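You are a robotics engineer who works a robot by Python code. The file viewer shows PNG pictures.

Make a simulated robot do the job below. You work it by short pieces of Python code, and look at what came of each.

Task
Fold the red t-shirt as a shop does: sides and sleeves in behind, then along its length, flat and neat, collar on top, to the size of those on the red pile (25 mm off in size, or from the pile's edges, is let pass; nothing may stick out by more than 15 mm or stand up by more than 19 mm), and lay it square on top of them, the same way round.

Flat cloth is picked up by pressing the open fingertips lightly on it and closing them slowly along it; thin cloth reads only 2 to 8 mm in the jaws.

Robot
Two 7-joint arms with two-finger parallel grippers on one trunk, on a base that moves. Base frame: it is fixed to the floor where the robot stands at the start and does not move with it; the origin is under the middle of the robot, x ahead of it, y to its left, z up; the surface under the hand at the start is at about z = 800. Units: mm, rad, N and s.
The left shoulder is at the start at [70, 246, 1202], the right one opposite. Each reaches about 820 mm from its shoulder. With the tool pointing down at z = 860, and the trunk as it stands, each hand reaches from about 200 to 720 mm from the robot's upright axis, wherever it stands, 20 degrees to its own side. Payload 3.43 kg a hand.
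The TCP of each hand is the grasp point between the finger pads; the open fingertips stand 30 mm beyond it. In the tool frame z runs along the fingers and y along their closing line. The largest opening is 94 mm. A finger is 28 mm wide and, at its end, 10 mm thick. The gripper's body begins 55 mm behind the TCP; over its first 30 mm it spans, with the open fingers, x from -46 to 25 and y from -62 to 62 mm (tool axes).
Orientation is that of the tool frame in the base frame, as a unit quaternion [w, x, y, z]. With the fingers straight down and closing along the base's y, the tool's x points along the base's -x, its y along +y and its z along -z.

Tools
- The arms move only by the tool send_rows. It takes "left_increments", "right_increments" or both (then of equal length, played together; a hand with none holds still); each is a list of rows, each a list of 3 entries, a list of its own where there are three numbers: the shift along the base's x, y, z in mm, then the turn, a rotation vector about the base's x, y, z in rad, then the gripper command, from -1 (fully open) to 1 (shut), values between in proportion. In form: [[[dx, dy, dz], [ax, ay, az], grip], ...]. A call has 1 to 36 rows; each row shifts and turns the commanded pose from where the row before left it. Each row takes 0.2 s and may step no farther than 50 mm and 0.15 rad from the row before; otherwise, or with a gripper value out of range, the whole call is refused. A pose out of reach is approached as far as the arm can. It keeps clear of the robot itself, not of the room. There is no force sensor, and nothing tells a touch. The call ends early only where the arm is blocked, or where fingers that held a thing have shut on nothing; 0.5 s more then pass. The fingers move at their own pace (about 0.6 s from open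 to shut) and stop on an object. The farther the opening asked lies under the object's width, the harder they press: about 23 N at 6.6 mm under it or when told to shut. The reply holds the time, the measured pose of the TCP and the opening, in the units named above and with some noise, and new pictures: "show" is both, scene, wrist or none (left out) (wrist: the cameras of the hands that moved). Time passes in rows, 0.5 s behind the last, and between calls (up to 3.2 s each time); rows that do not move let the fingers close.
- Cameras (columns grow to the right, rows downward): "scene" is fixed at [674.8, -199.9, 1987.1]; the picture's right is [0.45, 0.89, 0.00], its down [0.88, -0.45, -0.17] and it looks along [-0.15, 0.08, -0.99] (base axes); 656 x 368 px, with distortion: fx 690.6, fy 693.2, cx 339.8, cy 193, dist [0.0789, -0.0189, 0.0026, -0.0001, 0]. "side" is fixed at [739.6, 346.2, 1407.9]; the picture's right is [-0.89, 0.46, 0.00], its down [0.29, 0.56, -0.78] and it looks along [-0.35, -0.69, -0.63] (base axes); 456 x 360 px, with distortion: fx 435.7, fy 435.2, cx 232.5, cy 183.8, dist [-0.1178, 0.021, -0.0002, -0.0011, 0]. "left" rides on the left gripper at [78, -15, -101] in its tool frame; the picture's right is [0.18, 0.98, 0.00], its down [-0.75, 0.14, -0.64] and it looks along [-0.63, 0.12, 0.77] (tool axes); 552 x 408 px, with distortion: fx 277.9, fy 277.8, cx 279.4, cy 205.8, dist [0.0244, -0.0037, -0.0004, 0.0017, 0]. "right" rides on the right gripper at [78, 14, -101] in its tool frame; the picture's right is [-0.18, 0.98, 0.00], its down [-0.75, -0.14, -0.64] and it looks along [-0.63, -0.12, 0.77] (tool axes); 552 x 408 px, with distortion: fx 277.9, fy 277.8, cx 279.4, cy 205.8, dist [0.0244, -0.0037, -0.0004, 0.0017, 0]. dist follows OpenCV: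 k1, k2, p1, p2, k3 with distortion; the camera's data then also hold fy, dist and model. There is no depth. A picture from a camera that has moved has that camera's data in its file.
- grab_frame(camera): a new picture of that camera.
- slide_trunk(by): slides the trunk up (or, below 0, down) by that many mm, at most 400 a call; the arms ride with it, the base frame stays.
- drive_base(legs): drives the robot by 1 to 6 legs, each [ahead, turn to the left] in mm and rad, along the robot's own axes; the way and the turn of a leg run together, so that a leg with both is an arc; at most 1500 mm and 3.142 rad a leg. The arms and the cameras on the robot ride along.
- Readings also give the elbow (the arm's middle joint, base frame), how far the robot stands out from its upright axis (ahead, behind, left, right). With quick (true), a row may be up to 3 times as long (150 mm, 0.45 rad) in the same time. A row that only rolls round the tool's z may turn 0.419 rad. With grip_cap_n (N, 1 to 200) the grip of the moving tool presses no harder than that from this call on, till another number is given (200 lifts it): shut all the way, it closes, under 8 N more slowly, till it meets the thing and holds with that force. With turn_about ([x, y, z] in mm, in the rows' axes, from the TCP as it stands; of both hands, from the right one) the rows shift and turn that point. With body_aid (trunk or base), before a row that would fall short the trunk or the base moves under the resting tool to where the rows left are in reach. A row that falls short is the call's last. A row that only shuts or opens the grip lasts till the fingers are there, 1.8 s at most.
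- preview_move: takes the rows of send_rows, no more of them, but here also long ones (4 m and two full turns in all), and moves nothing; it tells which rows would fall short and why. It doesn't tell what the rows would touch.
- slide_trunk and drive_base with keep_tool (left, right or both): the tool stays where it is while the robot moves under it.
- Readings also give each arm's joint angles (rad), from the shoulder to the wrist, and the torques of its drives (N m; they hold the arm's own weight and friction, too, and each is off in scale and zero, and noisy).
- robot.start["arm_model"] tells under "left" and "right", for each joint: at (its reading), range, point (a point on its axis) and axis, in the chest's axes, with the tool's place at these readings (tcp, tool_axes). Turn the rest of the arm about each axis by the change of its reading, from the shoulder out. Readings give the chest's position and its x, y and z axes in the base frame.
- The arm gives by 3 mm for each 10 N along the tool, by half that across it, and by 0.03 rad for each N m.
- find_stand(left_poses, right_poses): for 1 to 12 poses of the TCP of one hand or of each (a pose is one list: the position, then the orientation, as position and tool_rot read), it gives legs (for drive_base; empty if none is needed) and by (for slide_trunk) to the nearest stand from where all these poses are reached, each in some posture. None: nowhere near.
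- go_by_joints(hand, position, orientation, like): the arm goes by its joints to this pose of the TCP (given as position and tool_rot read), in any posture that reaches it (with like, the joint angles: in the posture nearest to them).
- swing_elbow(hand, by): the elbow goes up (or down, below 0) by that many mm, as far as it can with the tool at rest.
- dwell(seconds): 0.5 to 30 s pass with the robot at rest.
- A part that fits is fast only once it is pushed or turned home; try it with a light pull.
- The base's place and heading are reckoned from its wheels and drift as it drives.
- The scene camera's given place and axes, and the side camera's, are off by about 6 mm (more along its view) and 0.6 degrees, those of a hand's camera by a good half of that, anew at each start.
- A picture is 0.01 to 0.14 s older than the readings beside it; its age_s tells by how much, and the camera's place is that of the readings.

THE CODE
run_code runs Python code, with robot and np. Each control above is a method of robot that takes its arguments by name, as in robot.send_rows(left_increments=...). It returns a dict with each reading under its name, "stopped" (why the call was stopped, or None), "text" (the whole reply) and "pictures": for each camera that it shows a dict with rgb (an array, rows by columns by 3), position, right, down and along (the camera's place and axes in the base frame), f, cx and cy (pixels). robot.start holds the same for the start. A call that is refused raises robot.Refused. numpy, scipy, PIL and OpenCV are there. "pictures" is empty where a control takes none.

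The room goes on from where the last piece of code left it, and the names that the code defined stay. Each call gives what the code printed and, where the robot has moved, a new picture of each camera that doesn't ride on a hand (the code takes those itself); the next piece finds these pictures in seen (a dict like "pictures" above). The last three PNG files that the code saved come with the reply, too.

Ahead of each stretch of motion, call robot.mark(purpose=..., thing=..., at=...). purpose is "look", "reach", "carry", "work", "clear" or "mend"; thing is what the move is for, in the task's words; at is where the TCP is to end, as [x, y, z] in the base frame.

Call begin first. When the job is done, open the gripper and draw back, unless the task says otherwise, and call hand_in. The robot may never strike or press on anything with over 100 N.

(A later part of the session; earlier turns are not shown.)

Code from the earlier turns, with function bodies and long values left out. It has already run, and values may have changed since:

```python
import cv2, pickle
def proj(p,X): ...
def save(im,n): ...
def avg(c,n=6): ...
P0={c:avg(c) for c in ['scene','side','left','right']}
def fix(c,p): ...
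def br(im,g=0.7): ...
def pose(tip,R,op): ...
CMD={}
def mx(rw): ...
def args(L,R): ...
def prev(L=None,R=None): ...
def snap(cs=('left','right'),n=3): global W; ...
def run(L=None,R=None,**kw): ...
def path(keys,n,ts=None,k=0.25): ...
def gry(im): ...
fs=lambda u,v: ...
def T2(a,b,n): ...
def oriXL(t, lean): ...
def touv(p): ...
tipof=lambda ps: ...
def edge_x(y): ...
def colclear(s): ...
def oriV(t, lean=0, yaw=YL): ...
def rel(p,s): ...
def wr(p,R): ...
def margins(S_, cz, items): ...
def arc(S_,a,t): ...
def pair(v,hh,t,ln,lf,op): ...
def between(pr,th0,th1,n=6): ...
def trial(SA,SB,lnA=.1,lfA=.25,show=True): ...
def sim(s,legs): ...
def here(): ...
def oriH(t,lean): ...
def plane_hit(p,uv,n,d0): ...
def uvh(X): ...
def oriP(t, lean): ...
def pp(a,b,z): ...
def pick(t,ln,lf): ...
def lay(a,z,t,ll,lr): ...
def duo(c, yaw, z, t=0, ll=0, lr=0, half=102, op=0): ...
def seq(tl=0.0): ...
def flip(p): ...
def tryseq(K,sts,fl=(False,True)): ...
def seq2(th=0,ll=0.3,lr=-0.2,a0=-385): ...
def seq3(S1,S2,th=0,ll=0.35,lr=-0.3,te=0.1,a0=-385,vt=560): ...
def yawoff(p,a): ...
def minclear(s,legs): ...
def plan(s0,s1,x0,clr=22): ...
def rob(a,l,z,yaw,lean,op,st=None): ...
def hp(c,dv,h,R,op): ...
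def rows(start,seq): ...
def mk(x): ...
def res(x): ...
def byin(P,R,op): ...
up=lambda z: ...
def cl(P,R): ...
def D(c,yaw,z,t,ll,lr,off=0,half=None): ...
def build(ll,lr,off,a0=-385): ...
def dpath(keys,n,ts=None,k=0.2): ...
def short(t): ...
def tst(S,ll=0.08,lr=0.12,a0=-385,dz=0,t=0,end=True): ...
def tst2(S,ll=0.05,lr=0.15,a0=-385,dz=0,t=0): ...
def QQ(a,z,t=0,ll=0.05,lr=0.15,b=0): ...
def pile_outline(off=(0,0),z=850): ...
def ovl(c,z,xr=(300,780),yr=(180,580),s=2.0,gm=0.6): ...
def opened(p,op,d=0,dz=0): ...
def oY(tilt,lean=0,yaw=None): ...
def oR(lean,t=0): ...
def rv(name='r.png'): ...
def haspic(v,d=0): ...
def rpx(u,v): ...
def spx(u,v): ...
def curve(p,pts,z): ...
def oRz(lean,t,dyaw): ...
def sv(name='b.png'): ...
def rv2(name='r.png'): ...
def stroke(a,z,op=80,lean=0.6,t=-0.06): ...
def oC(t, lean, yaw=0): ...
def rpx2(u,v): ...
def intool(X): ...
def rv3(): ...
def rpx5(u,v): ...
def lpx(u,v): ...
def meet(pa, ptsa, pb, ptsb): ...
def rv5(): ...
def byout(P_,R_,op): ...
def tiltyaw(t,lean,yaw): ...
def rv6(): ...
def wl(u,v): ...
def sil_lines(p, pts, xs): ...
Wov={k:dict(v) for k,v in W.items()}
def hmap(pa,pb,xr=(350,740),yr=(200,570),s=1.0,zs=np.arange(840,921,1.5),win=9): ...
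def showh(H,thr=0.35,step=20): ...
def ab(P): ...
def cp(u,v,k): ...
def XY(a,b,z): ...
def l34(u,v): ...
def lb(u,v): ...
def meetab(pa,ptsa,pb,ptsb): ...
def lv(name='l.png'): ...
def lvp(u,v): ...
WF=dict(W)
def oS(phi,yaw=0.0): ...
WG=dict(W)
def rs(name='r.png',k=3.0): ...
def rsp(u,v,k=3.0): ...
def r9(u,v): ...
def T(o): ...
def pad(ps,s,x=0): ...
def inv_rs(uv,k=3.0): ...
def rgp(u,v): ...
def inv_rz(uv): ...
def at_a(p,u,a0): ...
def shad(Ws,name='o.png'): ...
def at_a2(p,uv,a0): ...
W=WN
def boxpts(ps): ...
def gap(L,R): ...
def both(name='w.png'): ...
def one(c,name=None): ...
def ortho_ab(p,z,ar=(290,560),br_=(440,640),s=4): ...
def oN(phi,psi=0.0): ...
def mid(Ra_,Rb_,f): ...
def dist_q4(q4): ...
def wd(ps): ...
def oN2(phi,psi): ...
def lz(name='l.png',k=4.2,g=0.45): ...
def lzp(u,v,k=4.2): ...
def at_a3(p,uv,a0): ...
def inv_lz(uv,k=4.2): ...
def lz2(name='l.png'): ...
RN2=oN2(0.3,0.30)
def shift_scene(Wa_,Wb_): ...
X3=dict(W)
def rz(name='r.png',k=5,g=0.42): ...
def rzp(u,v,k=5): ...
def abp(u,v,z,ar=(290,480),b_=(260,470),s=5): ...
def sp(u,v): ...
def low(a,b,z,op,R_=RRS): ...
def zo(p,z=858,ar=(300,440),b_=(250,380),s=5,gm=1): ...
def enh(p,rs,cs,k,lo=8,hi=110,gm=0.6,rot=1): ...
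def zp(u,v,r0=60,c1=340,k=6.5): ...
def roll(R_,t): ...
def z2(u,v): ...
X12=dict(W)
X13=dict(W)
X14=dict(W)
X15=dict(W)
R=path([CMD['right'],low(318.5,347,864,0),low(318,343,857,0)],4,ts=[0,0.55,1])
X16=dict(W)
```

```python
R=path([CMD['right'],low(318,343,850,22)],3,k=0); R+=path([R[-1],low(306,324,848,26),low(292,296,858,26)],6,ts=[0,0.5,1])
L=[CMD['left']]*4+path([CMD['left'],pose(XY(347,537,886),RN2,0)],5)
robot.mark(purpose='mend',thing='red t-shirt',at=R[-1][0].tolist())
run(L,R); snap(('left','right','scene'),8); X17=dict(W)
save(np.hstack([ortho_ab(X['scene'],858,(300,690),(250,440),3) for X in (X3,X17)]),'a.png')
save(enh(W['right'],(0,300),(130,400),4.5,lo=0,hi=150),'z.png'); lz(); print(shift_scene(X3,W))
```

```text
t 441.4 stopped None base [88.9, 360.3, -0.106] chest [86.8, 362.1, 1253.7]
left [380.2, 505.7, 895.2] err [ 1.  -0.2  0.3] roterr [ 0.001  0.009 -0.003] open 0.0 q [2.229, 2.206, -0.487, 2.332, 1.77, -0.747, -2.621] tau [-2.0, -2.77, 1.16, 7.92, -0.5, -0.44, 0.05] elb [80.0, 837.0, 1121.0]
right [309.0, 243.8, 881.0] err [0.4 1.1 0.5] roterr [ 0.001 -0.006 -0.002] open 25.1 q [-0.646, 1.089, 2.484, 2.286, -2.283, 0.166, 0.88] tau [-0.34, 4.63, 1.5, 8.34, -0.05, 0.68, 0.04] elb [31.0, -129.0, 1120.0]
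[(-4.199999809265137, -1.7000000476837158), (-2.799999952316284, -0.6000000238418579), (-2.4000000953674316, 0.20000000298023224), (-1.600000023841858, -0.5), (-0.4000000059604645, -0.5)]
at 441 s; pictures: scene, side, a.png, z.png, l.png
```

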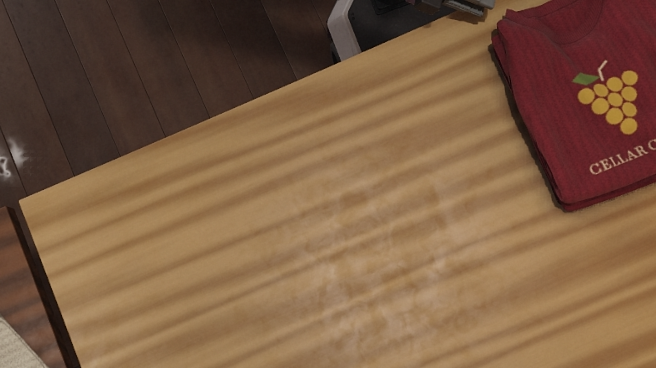

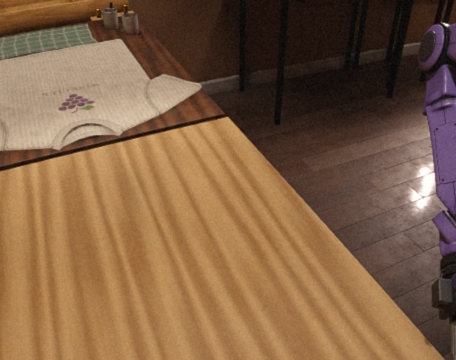

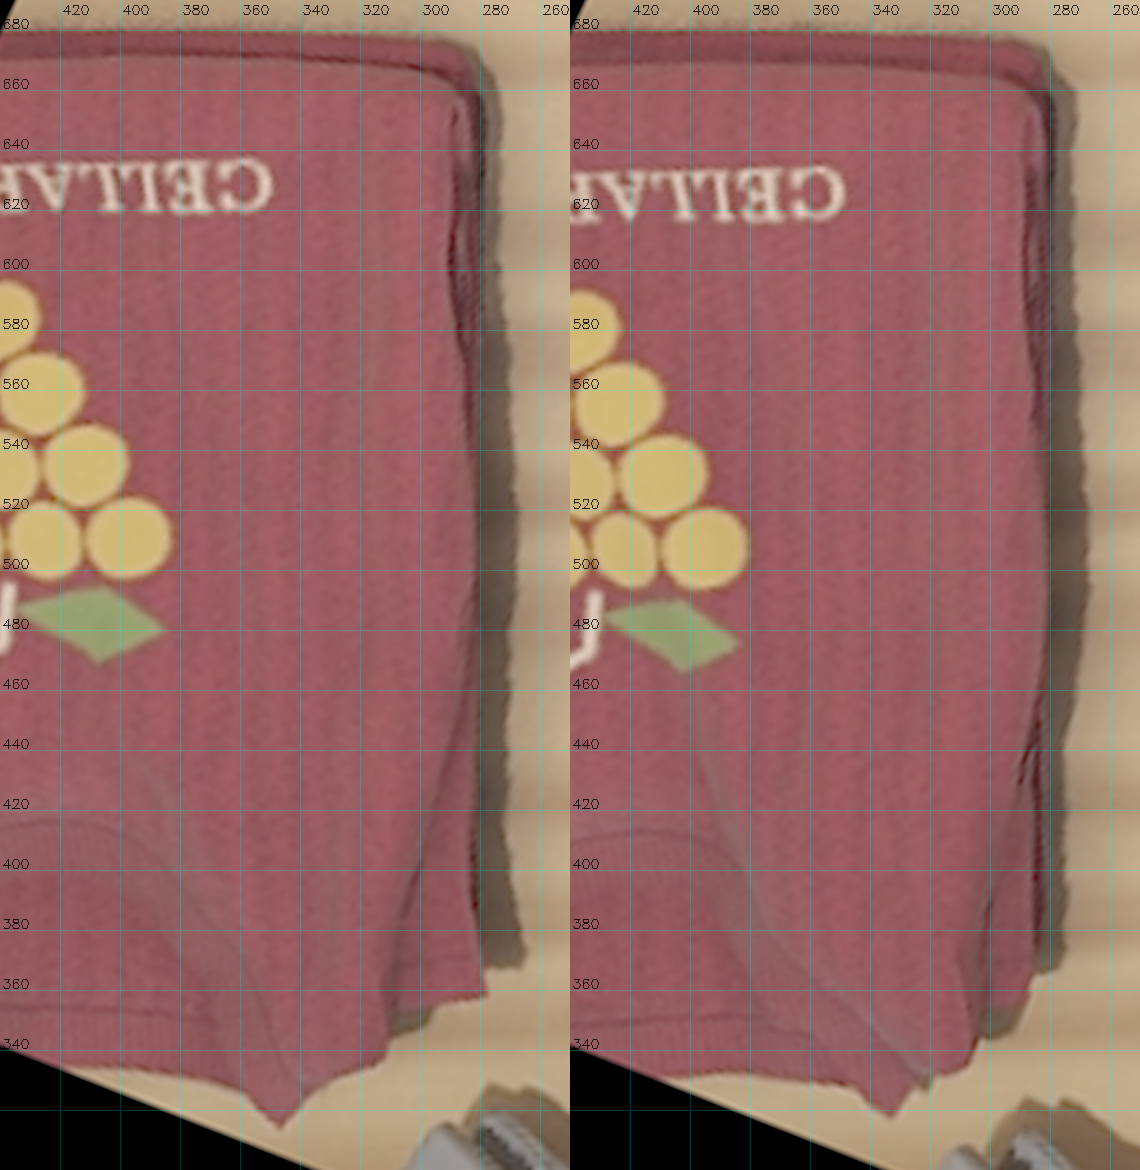

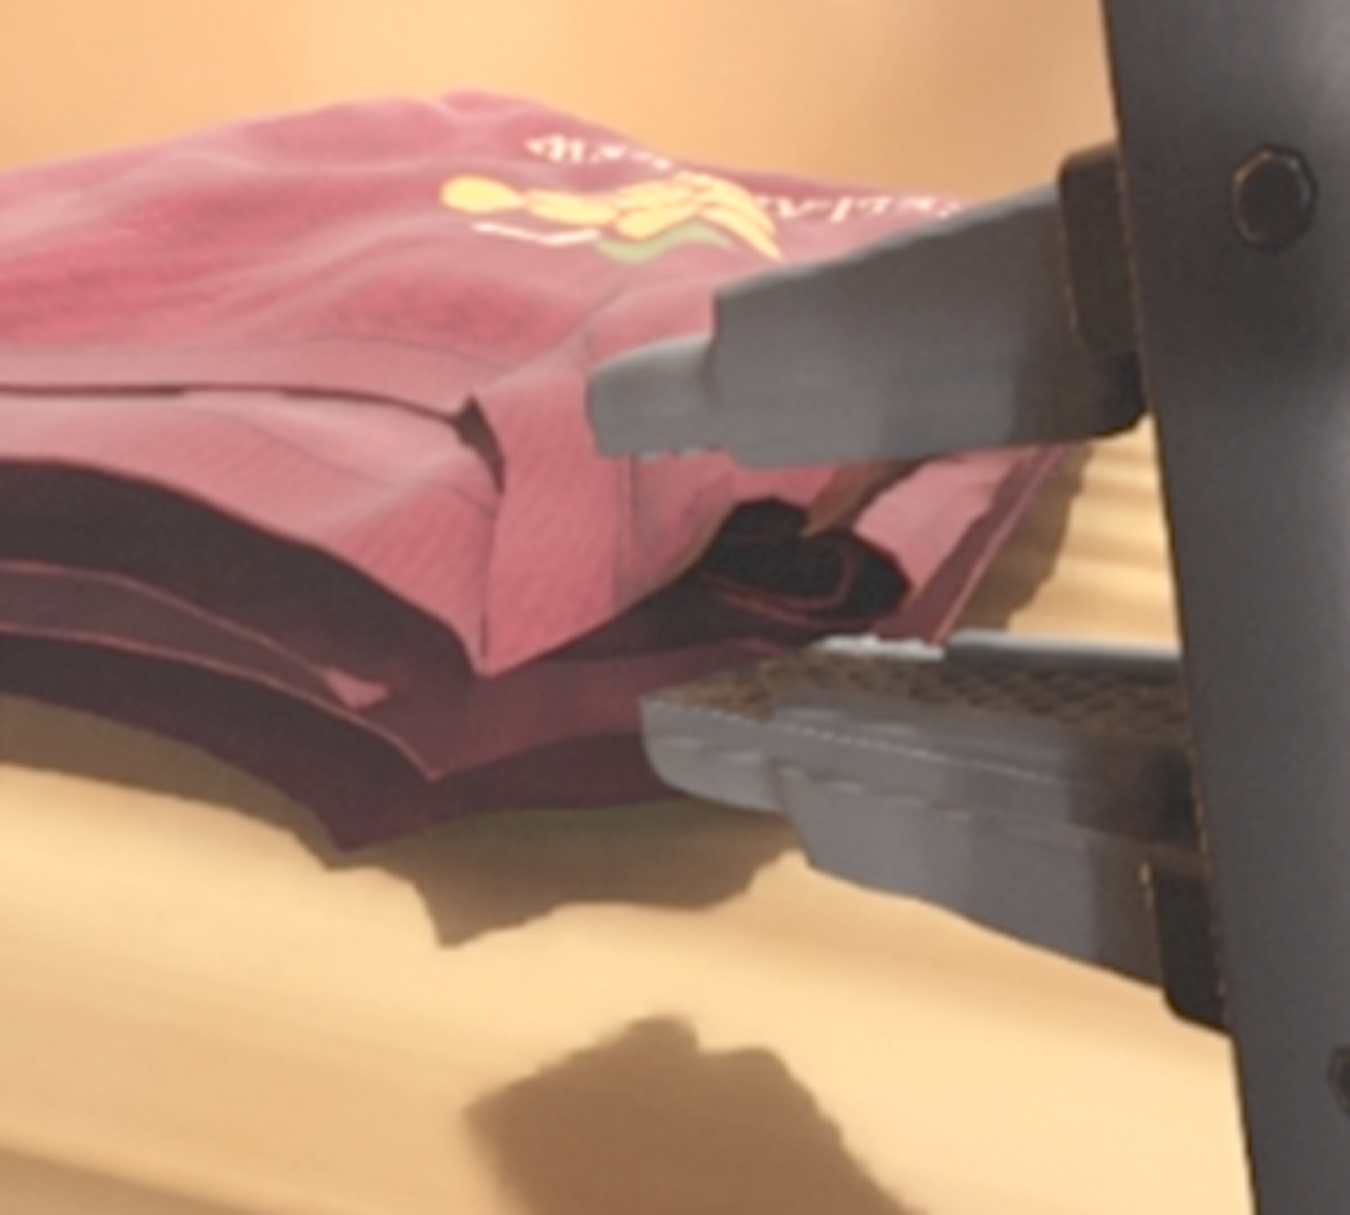

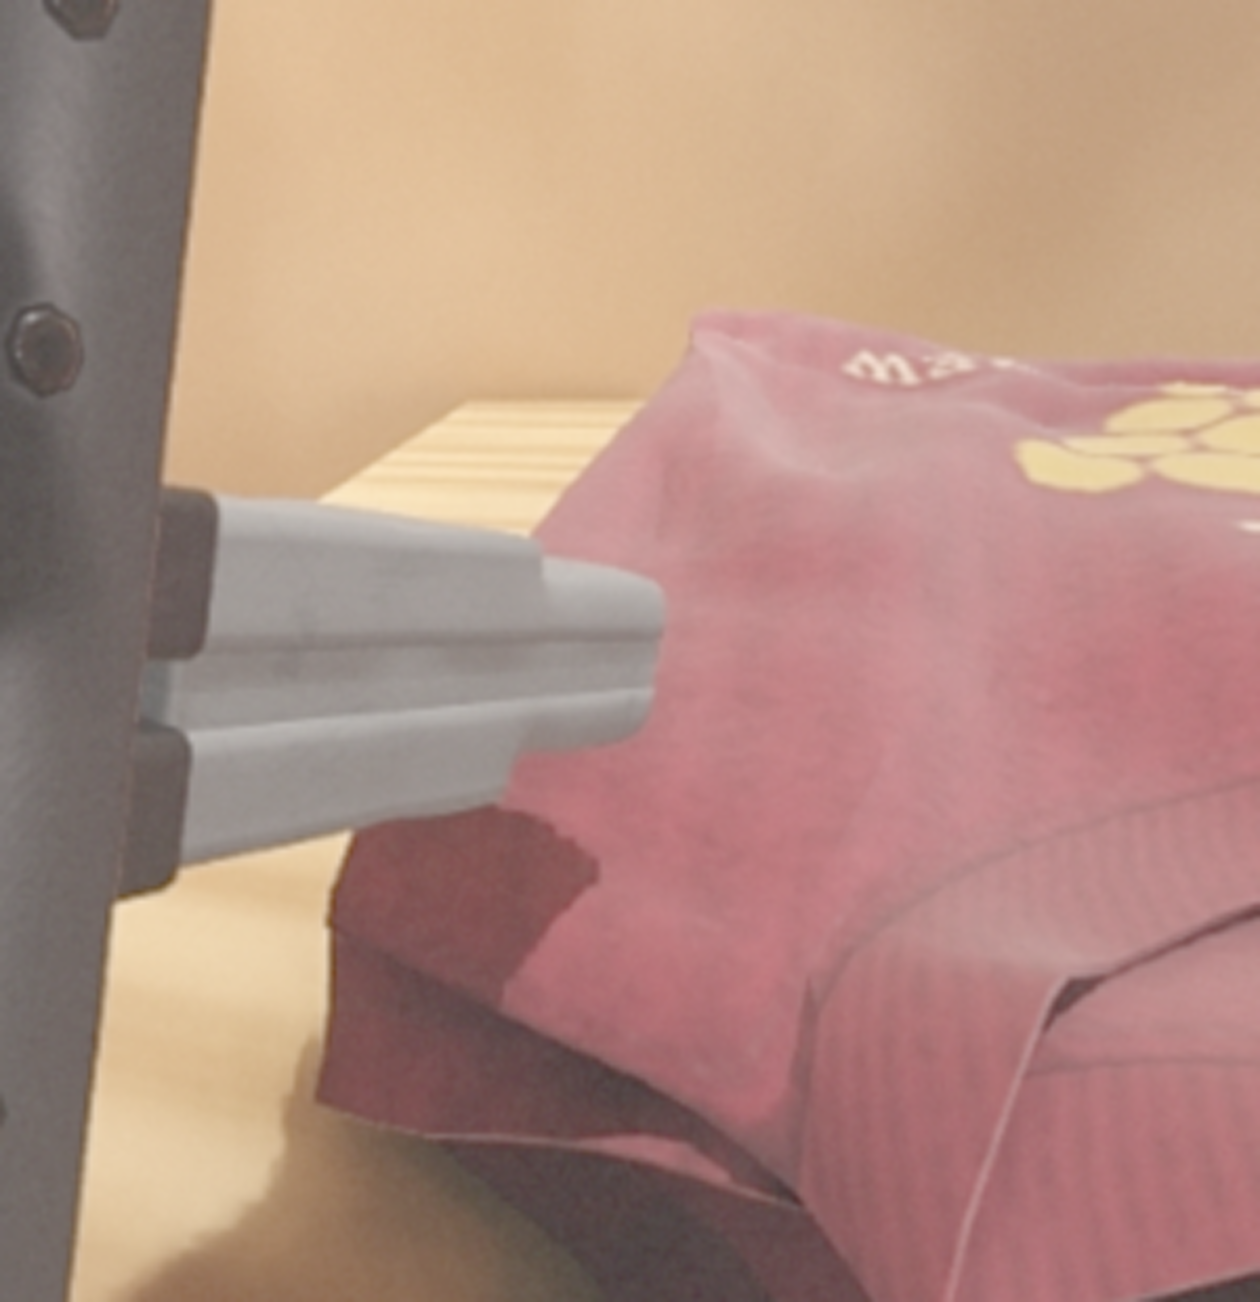

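```python
print((oriP(0,0)*oS(np.pi/2).inv()).magnitude())
RV=oriP(0,0)
k=[CMD['left'],pose(XY(355,585,905),oN2(0.42,0.95),0),pose(XY(405,610,935),oN2(0.80,1.48),0),pose(XY(445,590,985),oS(np.pi/2+0.3),0),pose([522,500,1030],RV,0)]
L=path(k,19,ts=[0,0.27,0.55,0.8,1],k=0.15); print([wd(p) for p in L], gap(L,[CMD['right']]*19)[::4])
robot.mark(purpose='mend',thing='red t-shirt',at=L[-1][0].tolist())
run(L); HA=fix('left',avg('left',8))
L=path([CMD['left'],pose([520,420,1020],RV,0)],4)
robot.mark(purpose='look',thing='red t-shirt',at=L[-1][0].tolist())
run(L); HB=fix('left',avg('left',8))
save(cv2.resize(br(np.hstack([HA['rgb'],HB['rgb']]),0.6),None,fx=1.8,fy=1.8,interpolation=cv2.INTER_CUBIC),'w.png')
Hm=hmap(HA,HB); showh(Hm)
```

```text
1.5707963267948966
[303, 301, 300, 303, 309, 317, 327, 339, 349, 352, 347, 343, 342, 339, 336, 341, 350, 353, 353] [185, 259, 300, 317, 316]
{'left_increments': (np.float64(20.9), np.float64(0.542))} every row is in reach
Traceback (most recent call last):
  File "code262", line 7, in <module>
    run(L); HA=fix('left',avg('left',8))
    ~~~^^^
  File "code22", line 8, in run
    assert ok(L,R),'not sent'
           ~~^^^^^
AssertionError: not sent
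at 441 s; pictures: scene, side
```

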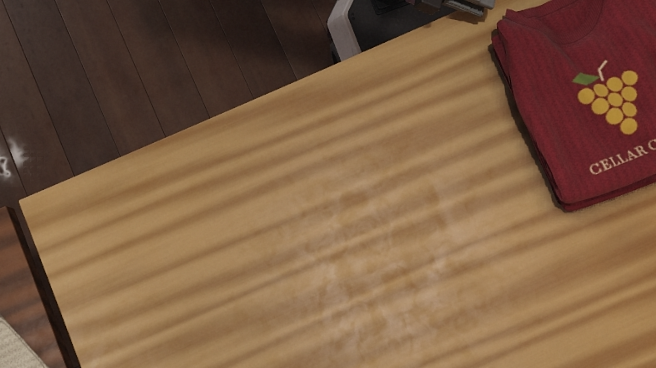

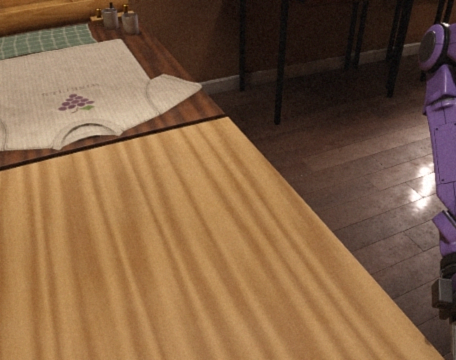

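```python
print(np.round(RV.as_matrix(),2), np.round(RN2.as_matrix(),2), (RV*RN2.inv()).magnitude())
for nm,k in {'direct':[CMD['left'],pose(XY(420,545,915),mid(RN2,RV,0.15),0),pose(XY(485,550,945),mid(RN2,RV,0.55),0),pose([522,500,1030],RV,0)],
             'direct2':[CMD['left'],pose(XY(440,535,915),mid(RN2,RV,0.15),0),pose(XY(510,535,945),mid(RN2,RV,0.55),0),pose([560,490,1010],RV,0)]}.items():
    L=path(k,16,ts=[0,0.3,0.62,1],k=0.15); print(nm,[wd(p) for p in L],[int(boxpts(p)[:,2].min()) for p in L]); prev(L)
```

```text
[[ 0.11  0.99  0.  ]
 [ 0.99 -0.11  0.  ]
 [ 0.    0.   -1.  ]] [[-0.4  -0.27  0.87]
 [-0.92  0.12 -0.38]
 [ 0.   -0.96 -0.3 ]] 2.9004626903997734
direct [303, 299, 295, 292, 292, 296, 308, 327, 345, 354, 361, 365, 365, 361, 355, 353] [853, 857, 864, 872, 881, 892, 906, 918, 926, 937, 952, 969, 989, 1010, 1025, 1030]
{'left_increments': (np.float64(24.8), np.float64(0.3))} left hand would fall short: row 7, 8, 9, 10, 11, 12, 13, 14, 15, 16 (row 7: joint 1, 7 at its end (1 is at the shoulder); short by 19.0 mm and 0.192 rad; another posture of the arm reaches the last pose; with body_aid the robot looks for a place from which the rows are in reach)
direct2 [303, 301, 298, 297, 300, 306, 321, 342, 363, 375, 384, 391, 395, 396, 394, 393] [853, 857, 864, 872, 881, 892, 907, 919, 927, 937, 949, 963, 979, 995, 1006, 1010]
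{'left_increments': (np.float64(26.3), np.float64(0.3))} left hand would fall short: row 6, 7, 8, 9, 10, 11, 12, 13, 14, 15, 16 (row 6: joint 1, 7 at its end (1 is at the shoulder); short by 15.0 mm and 0.105 rad; another posture of the arm reaches the last pose; with body_aid the robot looks for a place from which the rows are in reach)
at 441 s; pictures: scene, side
```

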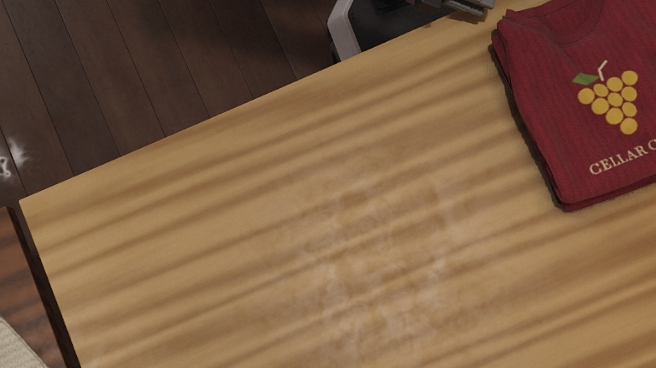

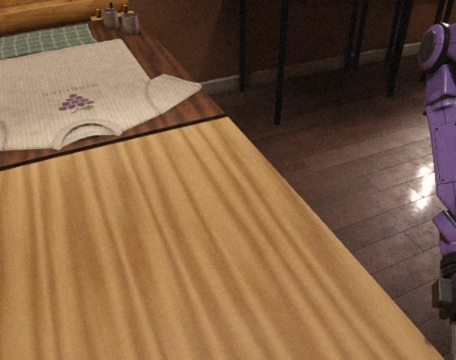

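```python
RV6=mid(oS(np.pi/2),RV,0.7)
def spath(keys,n):
    d=[0]+[max((b[1]*a[1].inv()).magnitude()/0.15,np.linalg.norm(tipof(b)-tipof(a))/45) for a,b in zip(keys,keys[1:])]
    t=np.cumsum(d); return path(keys,n,ts=t/t[-1],k=0.12)
k=[CMD['left'],pose(XY(358,585,908),oN2(0.42,0.95),0),pose(XY(410,610,940),oN2(0.80,1.48),0),pose(XY(450,595,990),mid(oS(np.pi/2+0.3),RV6,0.3),0),pose(XY(465,565,1025),RV6,0)]
L=spath(k,24); print([wd(p) for p in L], mx(args(L,None)['left_increments']))
robot.mark(purpose='mend',thing='red t-shirt',at=L[-1][0].tolist())
run(L); HA=fix('left',avg('left',8))
L=path([CMD['left'],pose(XY(480,485,1015),RV6,0)],4)
robot.mark(purpose='look',thing='red t-shirt',at=L[-1][0].tolist())
run(L); HB=fix('left',avg('left',8))
save(cv2.resize(br(np.hstack([HA['rgb'],HB['rgb']]),0.6),None,fx=1.8,fy=1.8,interpolation=cv2.INTER_CUBIC),'w.png')
Hm=hmap(HA,HB); showh(Hm)
```

```text
[303, 301, 299, 301, 305, 311, 318, 326, 335, 344, 351, 353, 351, 347, 345, 346, 349, 351, 352, 353, 353, 354, 354, 354] (np.float64(18.5), np.float64(0.143))
t 446.9 stopped None base [88.9, 360.3, -0.106] chest [86.8, 361.7, 1253.7]
left [526.8, 507.8, 1055.9] err [ 1.  -1.1  0.9] roterr [ 0.003 -0.002  0.002] open 0.0 q [2.745, -0.169, 0.094, 2.136, 0.387, -0.696, -0.941] tau [10.82, 3.53, -1.11, -4.67, -0.01, -0.06, 0.01] elb [314.0, 533.0, 1505.0]
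right [308.4, 243.6, 880.8] err [-0.2  0.9  0.3] roterr [ 0.001 -0.005 -0.001] open 25.1 q [-0.648, 1.091, 2.484, 2.286, -2.283, 0.169, 0.878] tau [0.1, 4.1, 1.42, 7.93, 0.03, 0.62, 0.04] elb [31.0, -130.0, 1120.0]
t 448.2 stopped None base [88.9, 360.3, -0.106] chest [87.0, 361.9, 1253.8]
left [532.5, 427.1, 1045.7] err [ 0.8 -0.6  0.7] roterr [ 0.003 -0.002  0.002] open 0.0 q [2.655, -0.195, 0.295, 1.998, 0.227, -0.724, -0.595] tau [10.75, 5.41, 0.05, -5.5, -0.03, 0.07, 0.09] elb [333.0, 518.0, 1490.0]
right [308.5, 243.8, 880.9] err [-0.1  1.1  0.4] roterr [ 0.001 -0.005 -0.001] open 25.1 q [-0.648, 1.091, 2.484, 2.286, -2.283, 0.169, 0.878] tau [0.58, 4.34, 1.25, 7.88, -0.01, 0.63, 0.06] elb [31.0, -129.0, 1120.0]
   x 550 530 510 490 470 450 430 410 390 370 350 330 310 290 270 250 230 210
 720  43  43 104   .   .   .   . 119 119   .  41  95  82   .   .   .   .   .
 700  76  71   .  91   .   .   .   .  97   . 112   .   .   .   .  40   .   .
 680  97  97   .   .  91  91  83  79  97   .   .   .   .   .  46   .   .   .
 660  89 119  82  86  86  82  80  80   .   .   .   .   .   .   .   .   .   .
 640   .   .  74  88  83  77   .   .   .   .   .   .   .   .   .   .   .   .
 620   . 119  70  91  82  74   .   .   .  40  40   .   .   .   .   .   .   .
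 600   .   . 112  92  70   .   .   .   .   .   .   .   .   .   .   .   .   .
 580   .   .   .   .  59   .   .   .   .   .   .   .   .  65  68  65   .   .
 560   .   .  85  88   .   .   .  77  73   .   .  74  68  70  70  71  65  62
 540   .   .   .  88  82   .  79  77  76  74  79  74  70  70  70  74  73   .
 520   .   .   .  40  86  83  79  74  76   .   .   .  70  68  68  77  73  86
 500   .   .   .   .  86  82  74  74  74  71  70  74  71  71  73  74   .   .
 480   .   .   .   .   .  77  70  71  73  70  70  74  74  77  76  76  73  67
 460   .   .   .   .   .   .  65  65  68  67  65  74  79  80  77  74   .   .
 440   .   .   .   .   .   .  59  58  56  56  58  71  80  80  79  77   .   .
 420   .   .   .   .   .   .   .  53  52  52  55  70  80  80  79   .   .   .
 400   .   .   .   .   .   .   .  56  55  55  53  64  74  79  79   .   .  59
 380   .   .   .   .   .   .   .   .  59  56  53  59  65  76  74   .  80   .
 360   .   .   .   .   .   .   .   .   .   .   .  52  55  64   .   .   .   .
at 448 s; pictures: scene, side, w.png
```

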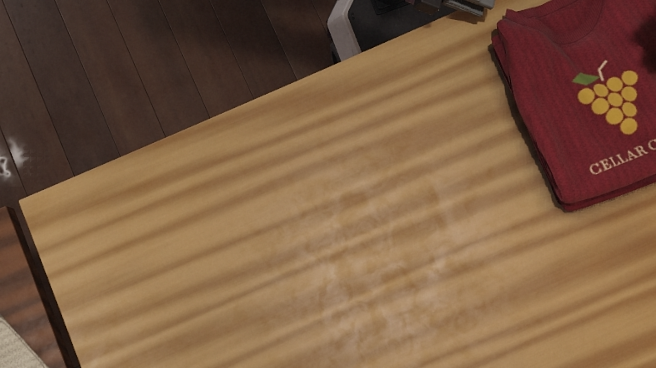

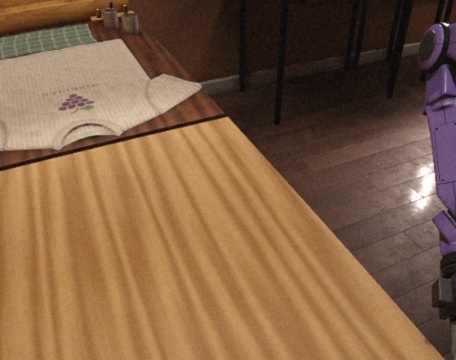

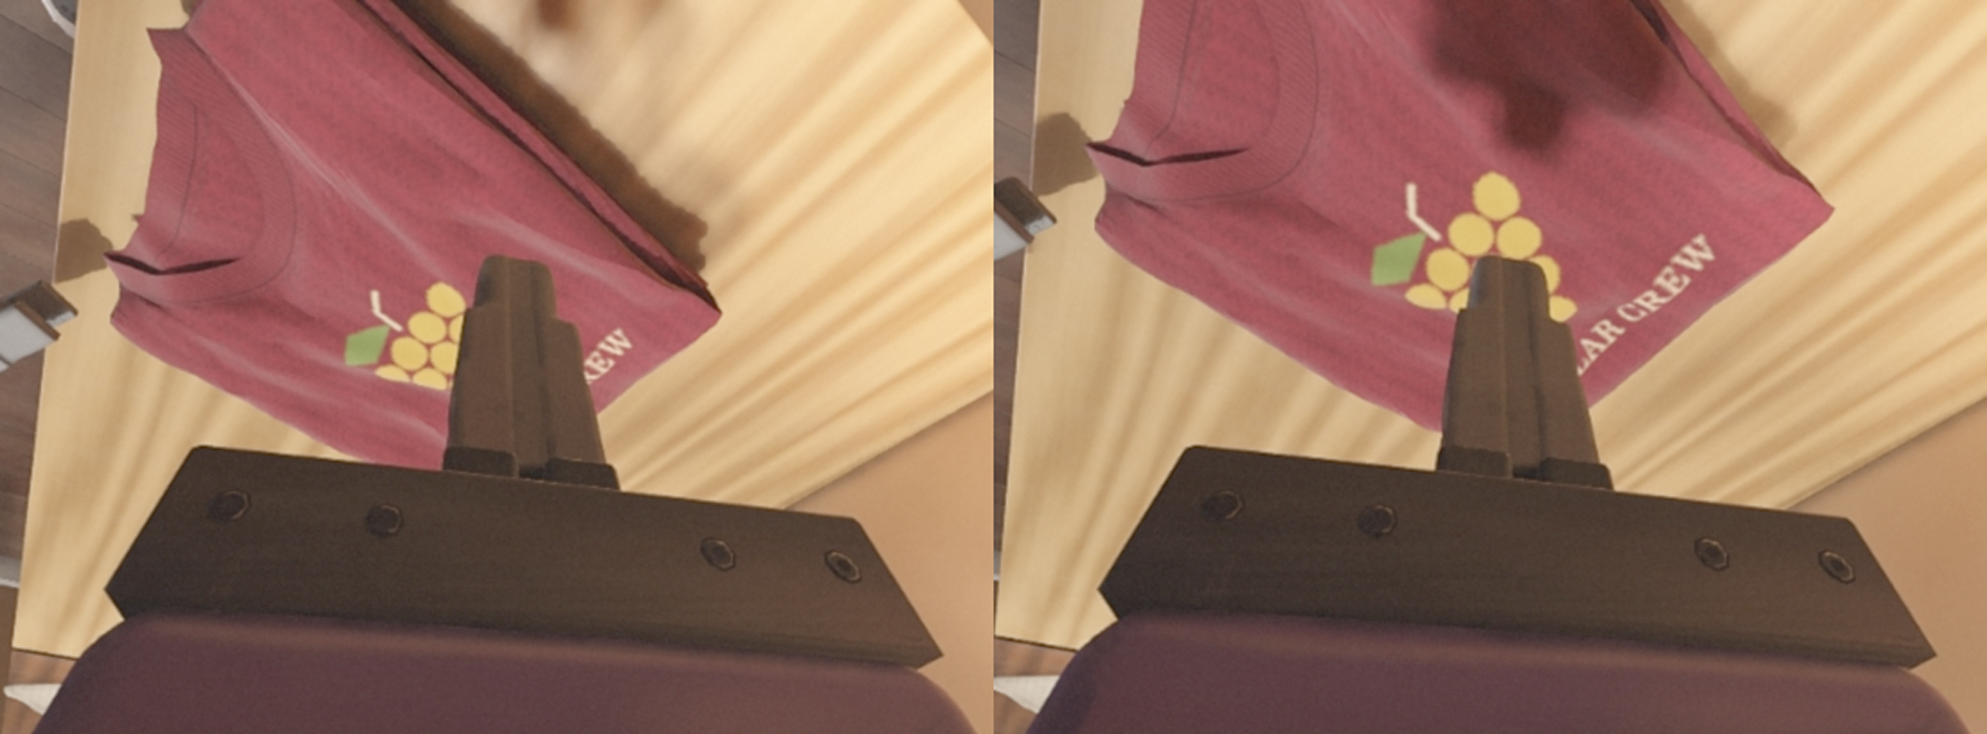

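```python
save(np.hstack([ortho_ab(HA,z,(290,690),(470,630),3.2) for z in (880,860)]+[ortho_ab(HB,880,(290,690),(470,630),3.2)]),'a.png')
save(cv2.resize(br(HA['rgb'][0:200,150:430],0.5),None,fx=6,fy=6,interpolation=cv2.INTER_CUBIC),'z.png')
print(ab(HA['position']),HA['position'][2],ab(HB['position']),HB['position'][2])
H2m=hmap(HA,HB,xr=(440,740),yr=(400,540),zs=np.arange(855,905,1.0),win=6); showh(H2m,0.35,10)
```

```text
[416.5 628. ] 1156.9345597383203 [431.4 548. ] 1146.8381299296655
   x 520 510 500 490 480 470 460 450 440 430 420 410
 720 102 104 104 104   .   .   .   .  94   .   .   .
 710  62   . 104   .   .   .   .   .   .   .   .   .
 700  68  73   .   .   .  89  87   .   .  79  77  76
 690  78  75  79 102  94  92  91  90  87  83  81  80
 680  89   .  81  88  92  90  92  91  87  83  82  80
 670   .   .  83  87  90  88  90  88  82  82  82  80
 660   .   .  83  85  88  86  85  81   .  80  81  80
 650   .  80  83  87  87  85  82  79  78  79  82  82
 640   .  70  82  90  87  84  81  77 104 101  55  86
 630   .  66  74  91  86  83  79  75   . 104  55   .
 620   .  69  74  93  86  82  78  75   .   .   .   .
 610  55   .  75  93  88  81  76  75   .   .   .   .
 600  57   .  75  94  89  69  74   .   .   .   .   .
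 590   .  73  77  93  90  67  55  55   .   .   .   .
 580   .  77   .   .   .  57  57   .   .   .   .   .
 570  88  81   .   .   .  55  71   .   .   .   .   .
 560   .  84  87  89   .   .  77  77   .   .  89  77
 550   .  87  87  89  88  81   .   .   .  82  80  78
 540   .   .  87  89  87  82  76   .   .  78  78  77
 530   .   .   .   .  87  85  82  78  80  77  75  75
 520   .   .   .   .  88  86  86  82  83  79  74  75
 510   .   .   .   .   .  87  87  84  82  78  75  75
 500   .   .   .   .   .  87  87  83  77  74  74  74
 490   .   .   .   .   .   .  87  79  71  72  72  72
 480   .   .   .   .   .  90  85  80  71  70  70  71
 470   .   .   .   .   .   . 104  81  71  68  67  69
 460   .   .   .   .   .   .   .  79  67  65  64  66
 450   .   .   .   .   .   .   .  71  65  62  60  61
at 448 s; pictures: a.png, z.png
```

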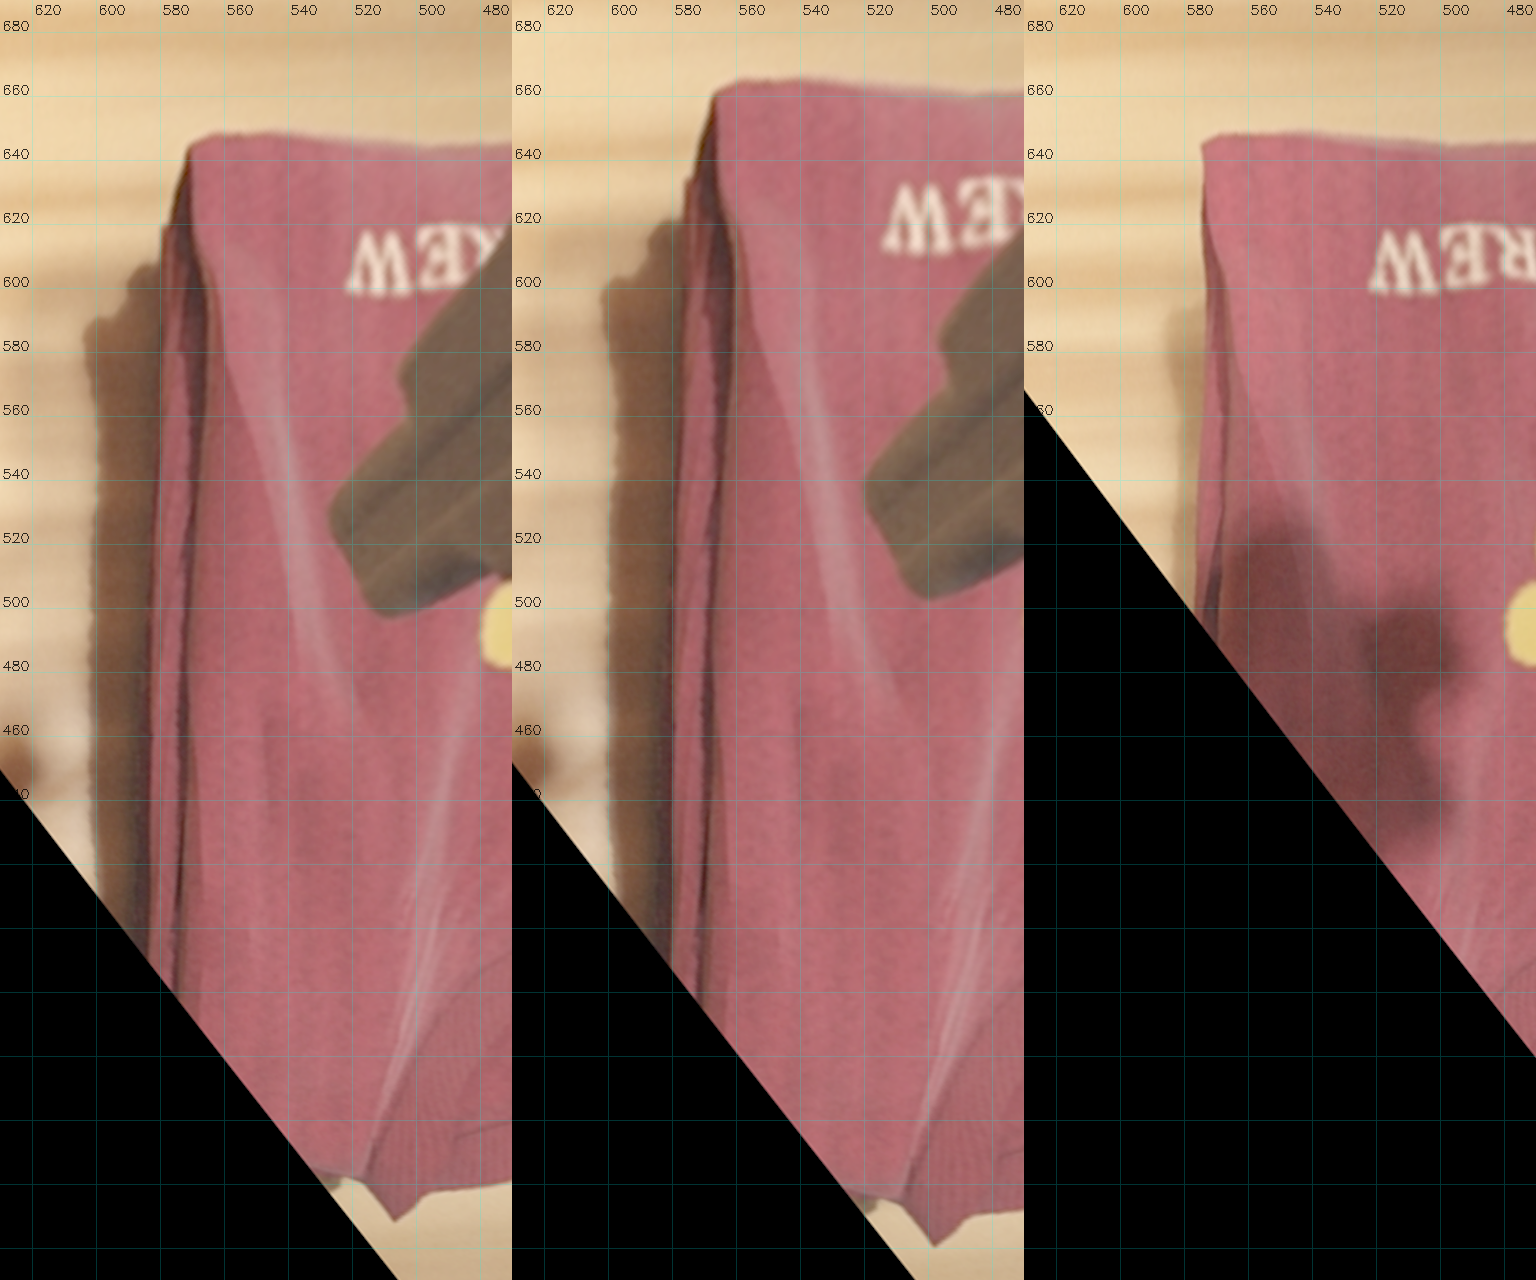

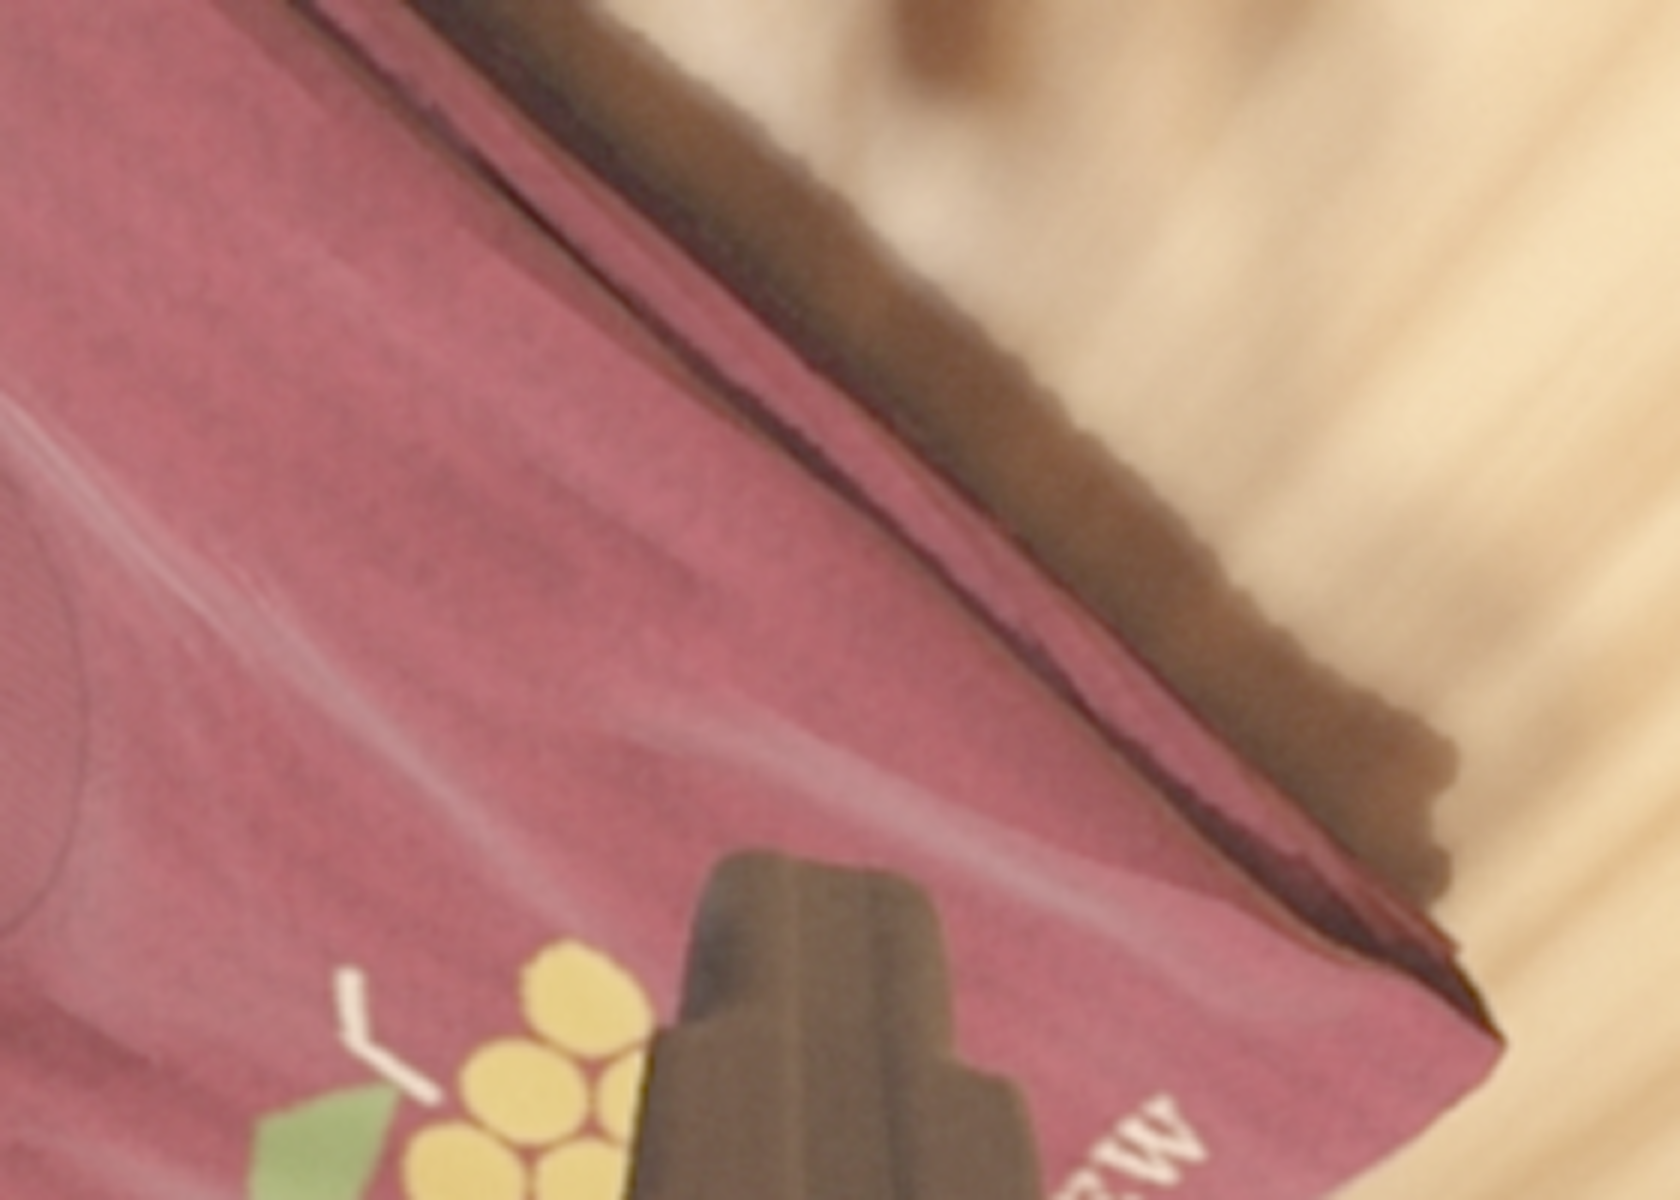

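```python
def isp(v): return isinstance(v,dict) and 'rgb' in v and 'position' in v
out=[]
for n_,v in list(globals().items()):
    if n_.startswith('_'): continue
    if isp(v): out.append((n_,'',v))
    elif isinstance(v,dict):
        for c,q in v.items():
            if isp(q): out.append((n_,c,q))
print(len(out))
s_=''
for n_,c,q in out:
    if q['rgb'].shape[1]==552:
        uv=proj(q,XY(490,437,850)); d=(XY(490,437,850)-q['position'])@np.array(q['along'])
        if d>0 and -100<uv[0]<650 and -150<uv[1]<300: s_+='%s.%s(%d,%d,%d) '%(n_,c,*ab(q['position']),q['position'][2])
print(s_)
print([n_+'.'+c for n_,c,q in out if q['rgb'].shape[1]==656])
```

```text
191
p.(309,561,1027) P0.left(336,80,1173) C0.left(335,81,1174) W.left(210,497,940) W.right(167,241,927) W1.left(496,466,962) W1.right(445,96,1020) Wa.left(319,458,1068) Wa.right(428,184,911) pl.(146,479,911) pr.(171,231,915) Wb2.left(319,458,1068) Wb2.right(428,175,998) Wc0.left(372,523,1092) Wc0.right(427,326,996) Wc1.left(372,523,1092) Wc1.right(427,325,973) Wov.left(445,634,1206) Wov.right(445,96,1020) Wov2.left(476,617,1174) W0.left(476,617,1174) W0.right(446,96,1020) Wk.left(496,466,962) Wk.right(445,96,1020) W2.right(446,96,1020) W3.right(445,96,1020) W4.right(445,96,1020) W5.right(445,96,1020) WA.left(454,554,1152) WA.right(445,96,1020) WB.left(447,634,1162) WB.right(445,96,1020) WC.left(379,746,1017) WC.right(445,96,1020) WD.left(364,700,945) WD.right(445,96,1020) pc.(379,746,1017) WE.left(369,692,948) WF.left(425,721,1028) WF.right(446,96,1020) pf.(425,721,1028) WG.left(425,721,1028) WG.right(299,147,928) pa.(299,147,928) pb.(446,96,1020) WH.right(296,181,907) ph.(296,181,907) WI.right(297,196,915) pi_.(297,196,915) WJ.left(425,721,1028) WJ.right(297,198,914) WK.left(425,721,1028) WK.right(296,172,912) pk.(296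,172,912) WL.left(425,721,1028) WL.right(296,161,911) WM.right(296,191,913) WN.left(425,721,1028) WN.right(298,150,920) pn.(298,150,920) WO.left(313,713,1034) WO.right(309,561,1027) WP.left(141,535,920) WP.right(309,560,1027) WQ.left(184,513,904) WQ.right(309,561,1027) WR.left(184,509,904) WR.right(309,561,1027) WS.left(185,479,901) WS.right(309,561,1027) WT.left(184,467,901) WT.right(309,561,1027) WU.left(146,479,911) WU.right(309,561,1027) WV.left(186,486,898) WX.left(186,457,900) Wd.left(186,457,900) WY.left(186,457,900) WY.right(300,507,977) WZ.left(147,471,912) WZ.right(300,507,977) X1.left(148,471,912) X1.right(304,533,1030) X2.left(148,471,912) X2.right(304,533,1030) X3.left(211,494,938) X3.right(171,231,915) X4.left(212,495,910) X4.right(198,278,921) p4.(198,278,921) X5.left(212,495,910) X5.right(200,289,914) X6.left(212,495,910) X6.right(200,280,931) X7.left(212,495,910) X7.right(202,284,951) X8.left(212,495,910) X8.right(198,270,919) p7.(202,284,951) X9.left(212,495,910) X9.right(201,317,936) X10.left(212,495,910) X10.right(200,302,937) X11.left(212,495,910) X11.right(199,270,933) X12.left(212,495,910) X12.right(201,340,917) X13.left(212,495,910) X13.right(194,345,921) X14.left(212,495,910) X14.right(193,318,938) X15.left(212,495,910) X15.right(192,295,915) X16.left(212,495,910) X16.right(190,285,915) X17.left(210,497,940) X17.right(167,241,927) HA.(416,628,1156) HB.(431,548,1146) 
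['seen.scene', 'P0.scene', 'C0.scene', 'W.scene', 'W1.scene', 'Wa.scene', 'sc.', 'So.', 'Wb2.scene', 'Wc0.scene', 'Wc1.scene', 'Wov.scene', 'W0.scene', 'Wk.scene', 'W2.scene', 'W3.scene', 'W4.scene', 'W5.scene', 'WA.scene', 'WB.scene', 'WD.scene', 'WF.scene', 'WG.scene', 'WJ.scene', 'WK.scene', 'WL.scene', 'WN.scene', 'scn.', 'WR.scene', 'WS.scene', 'WT.scene', 'WU.scene', 'WV.scene', 'WX.scene', 'Wd.scene', 'WY.scene', 'X1.scene', 'X2.scene', 'X3.scene', 'X4.scene', 'X5.scene', 'X6.scene', 'X7.scene', 'X8.scene', 'X9.scene', 'X10.scene', 'X11.scene', 'X12.scene', 'X13.scene', 'X14.scene', 'X15.scene', 'X16.scene', 'X17.scene']
at 448 s; pictures: none, as the robot has not moved
```

```python
snap(('scene','right'),10)
P0s=fix('scene',P0['scene']) if np.allclose(P0['scene']['position'],robot.start['pictures']['scene']['position']) else P0['scene']
print(P0s['position'],W['scene']['position'])
save(np.hstack([ortho_ab(P0s,842,(300,690),(260,380),3.2),ortho_ab(X12['scene'],842,(300,690),(260,380),3.2),ortho_ab(W['scene'],842,(300,690),(260,380),3.2),ortho_ab(W['scene'],865,(300,690),(260,380),3.2)]),'a.png')
save(np.hstack([cv2.resize(br(q['rgb'],0.5),None,fx=1.8,fy=1.8,interpolation=cv2.INTER_CUBIC) for q in (Wov['right'],WG['right'])]),'w.png')
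save(np.hstack([cv2.resize(br(q['rgb'],0.5),None,fx=1.8,fy=1.8,interpolation=cv2.INTER_CUBIC) for q in (Wov['left'],WF['left'])]),'z.png')
```

```text
[ 677.50384344 -195.69217302 1982.10250734] [ 677.50384344 -195.69217302 1982.10250734]
at 448 s; pictures: a.png, w.png, z.png
```

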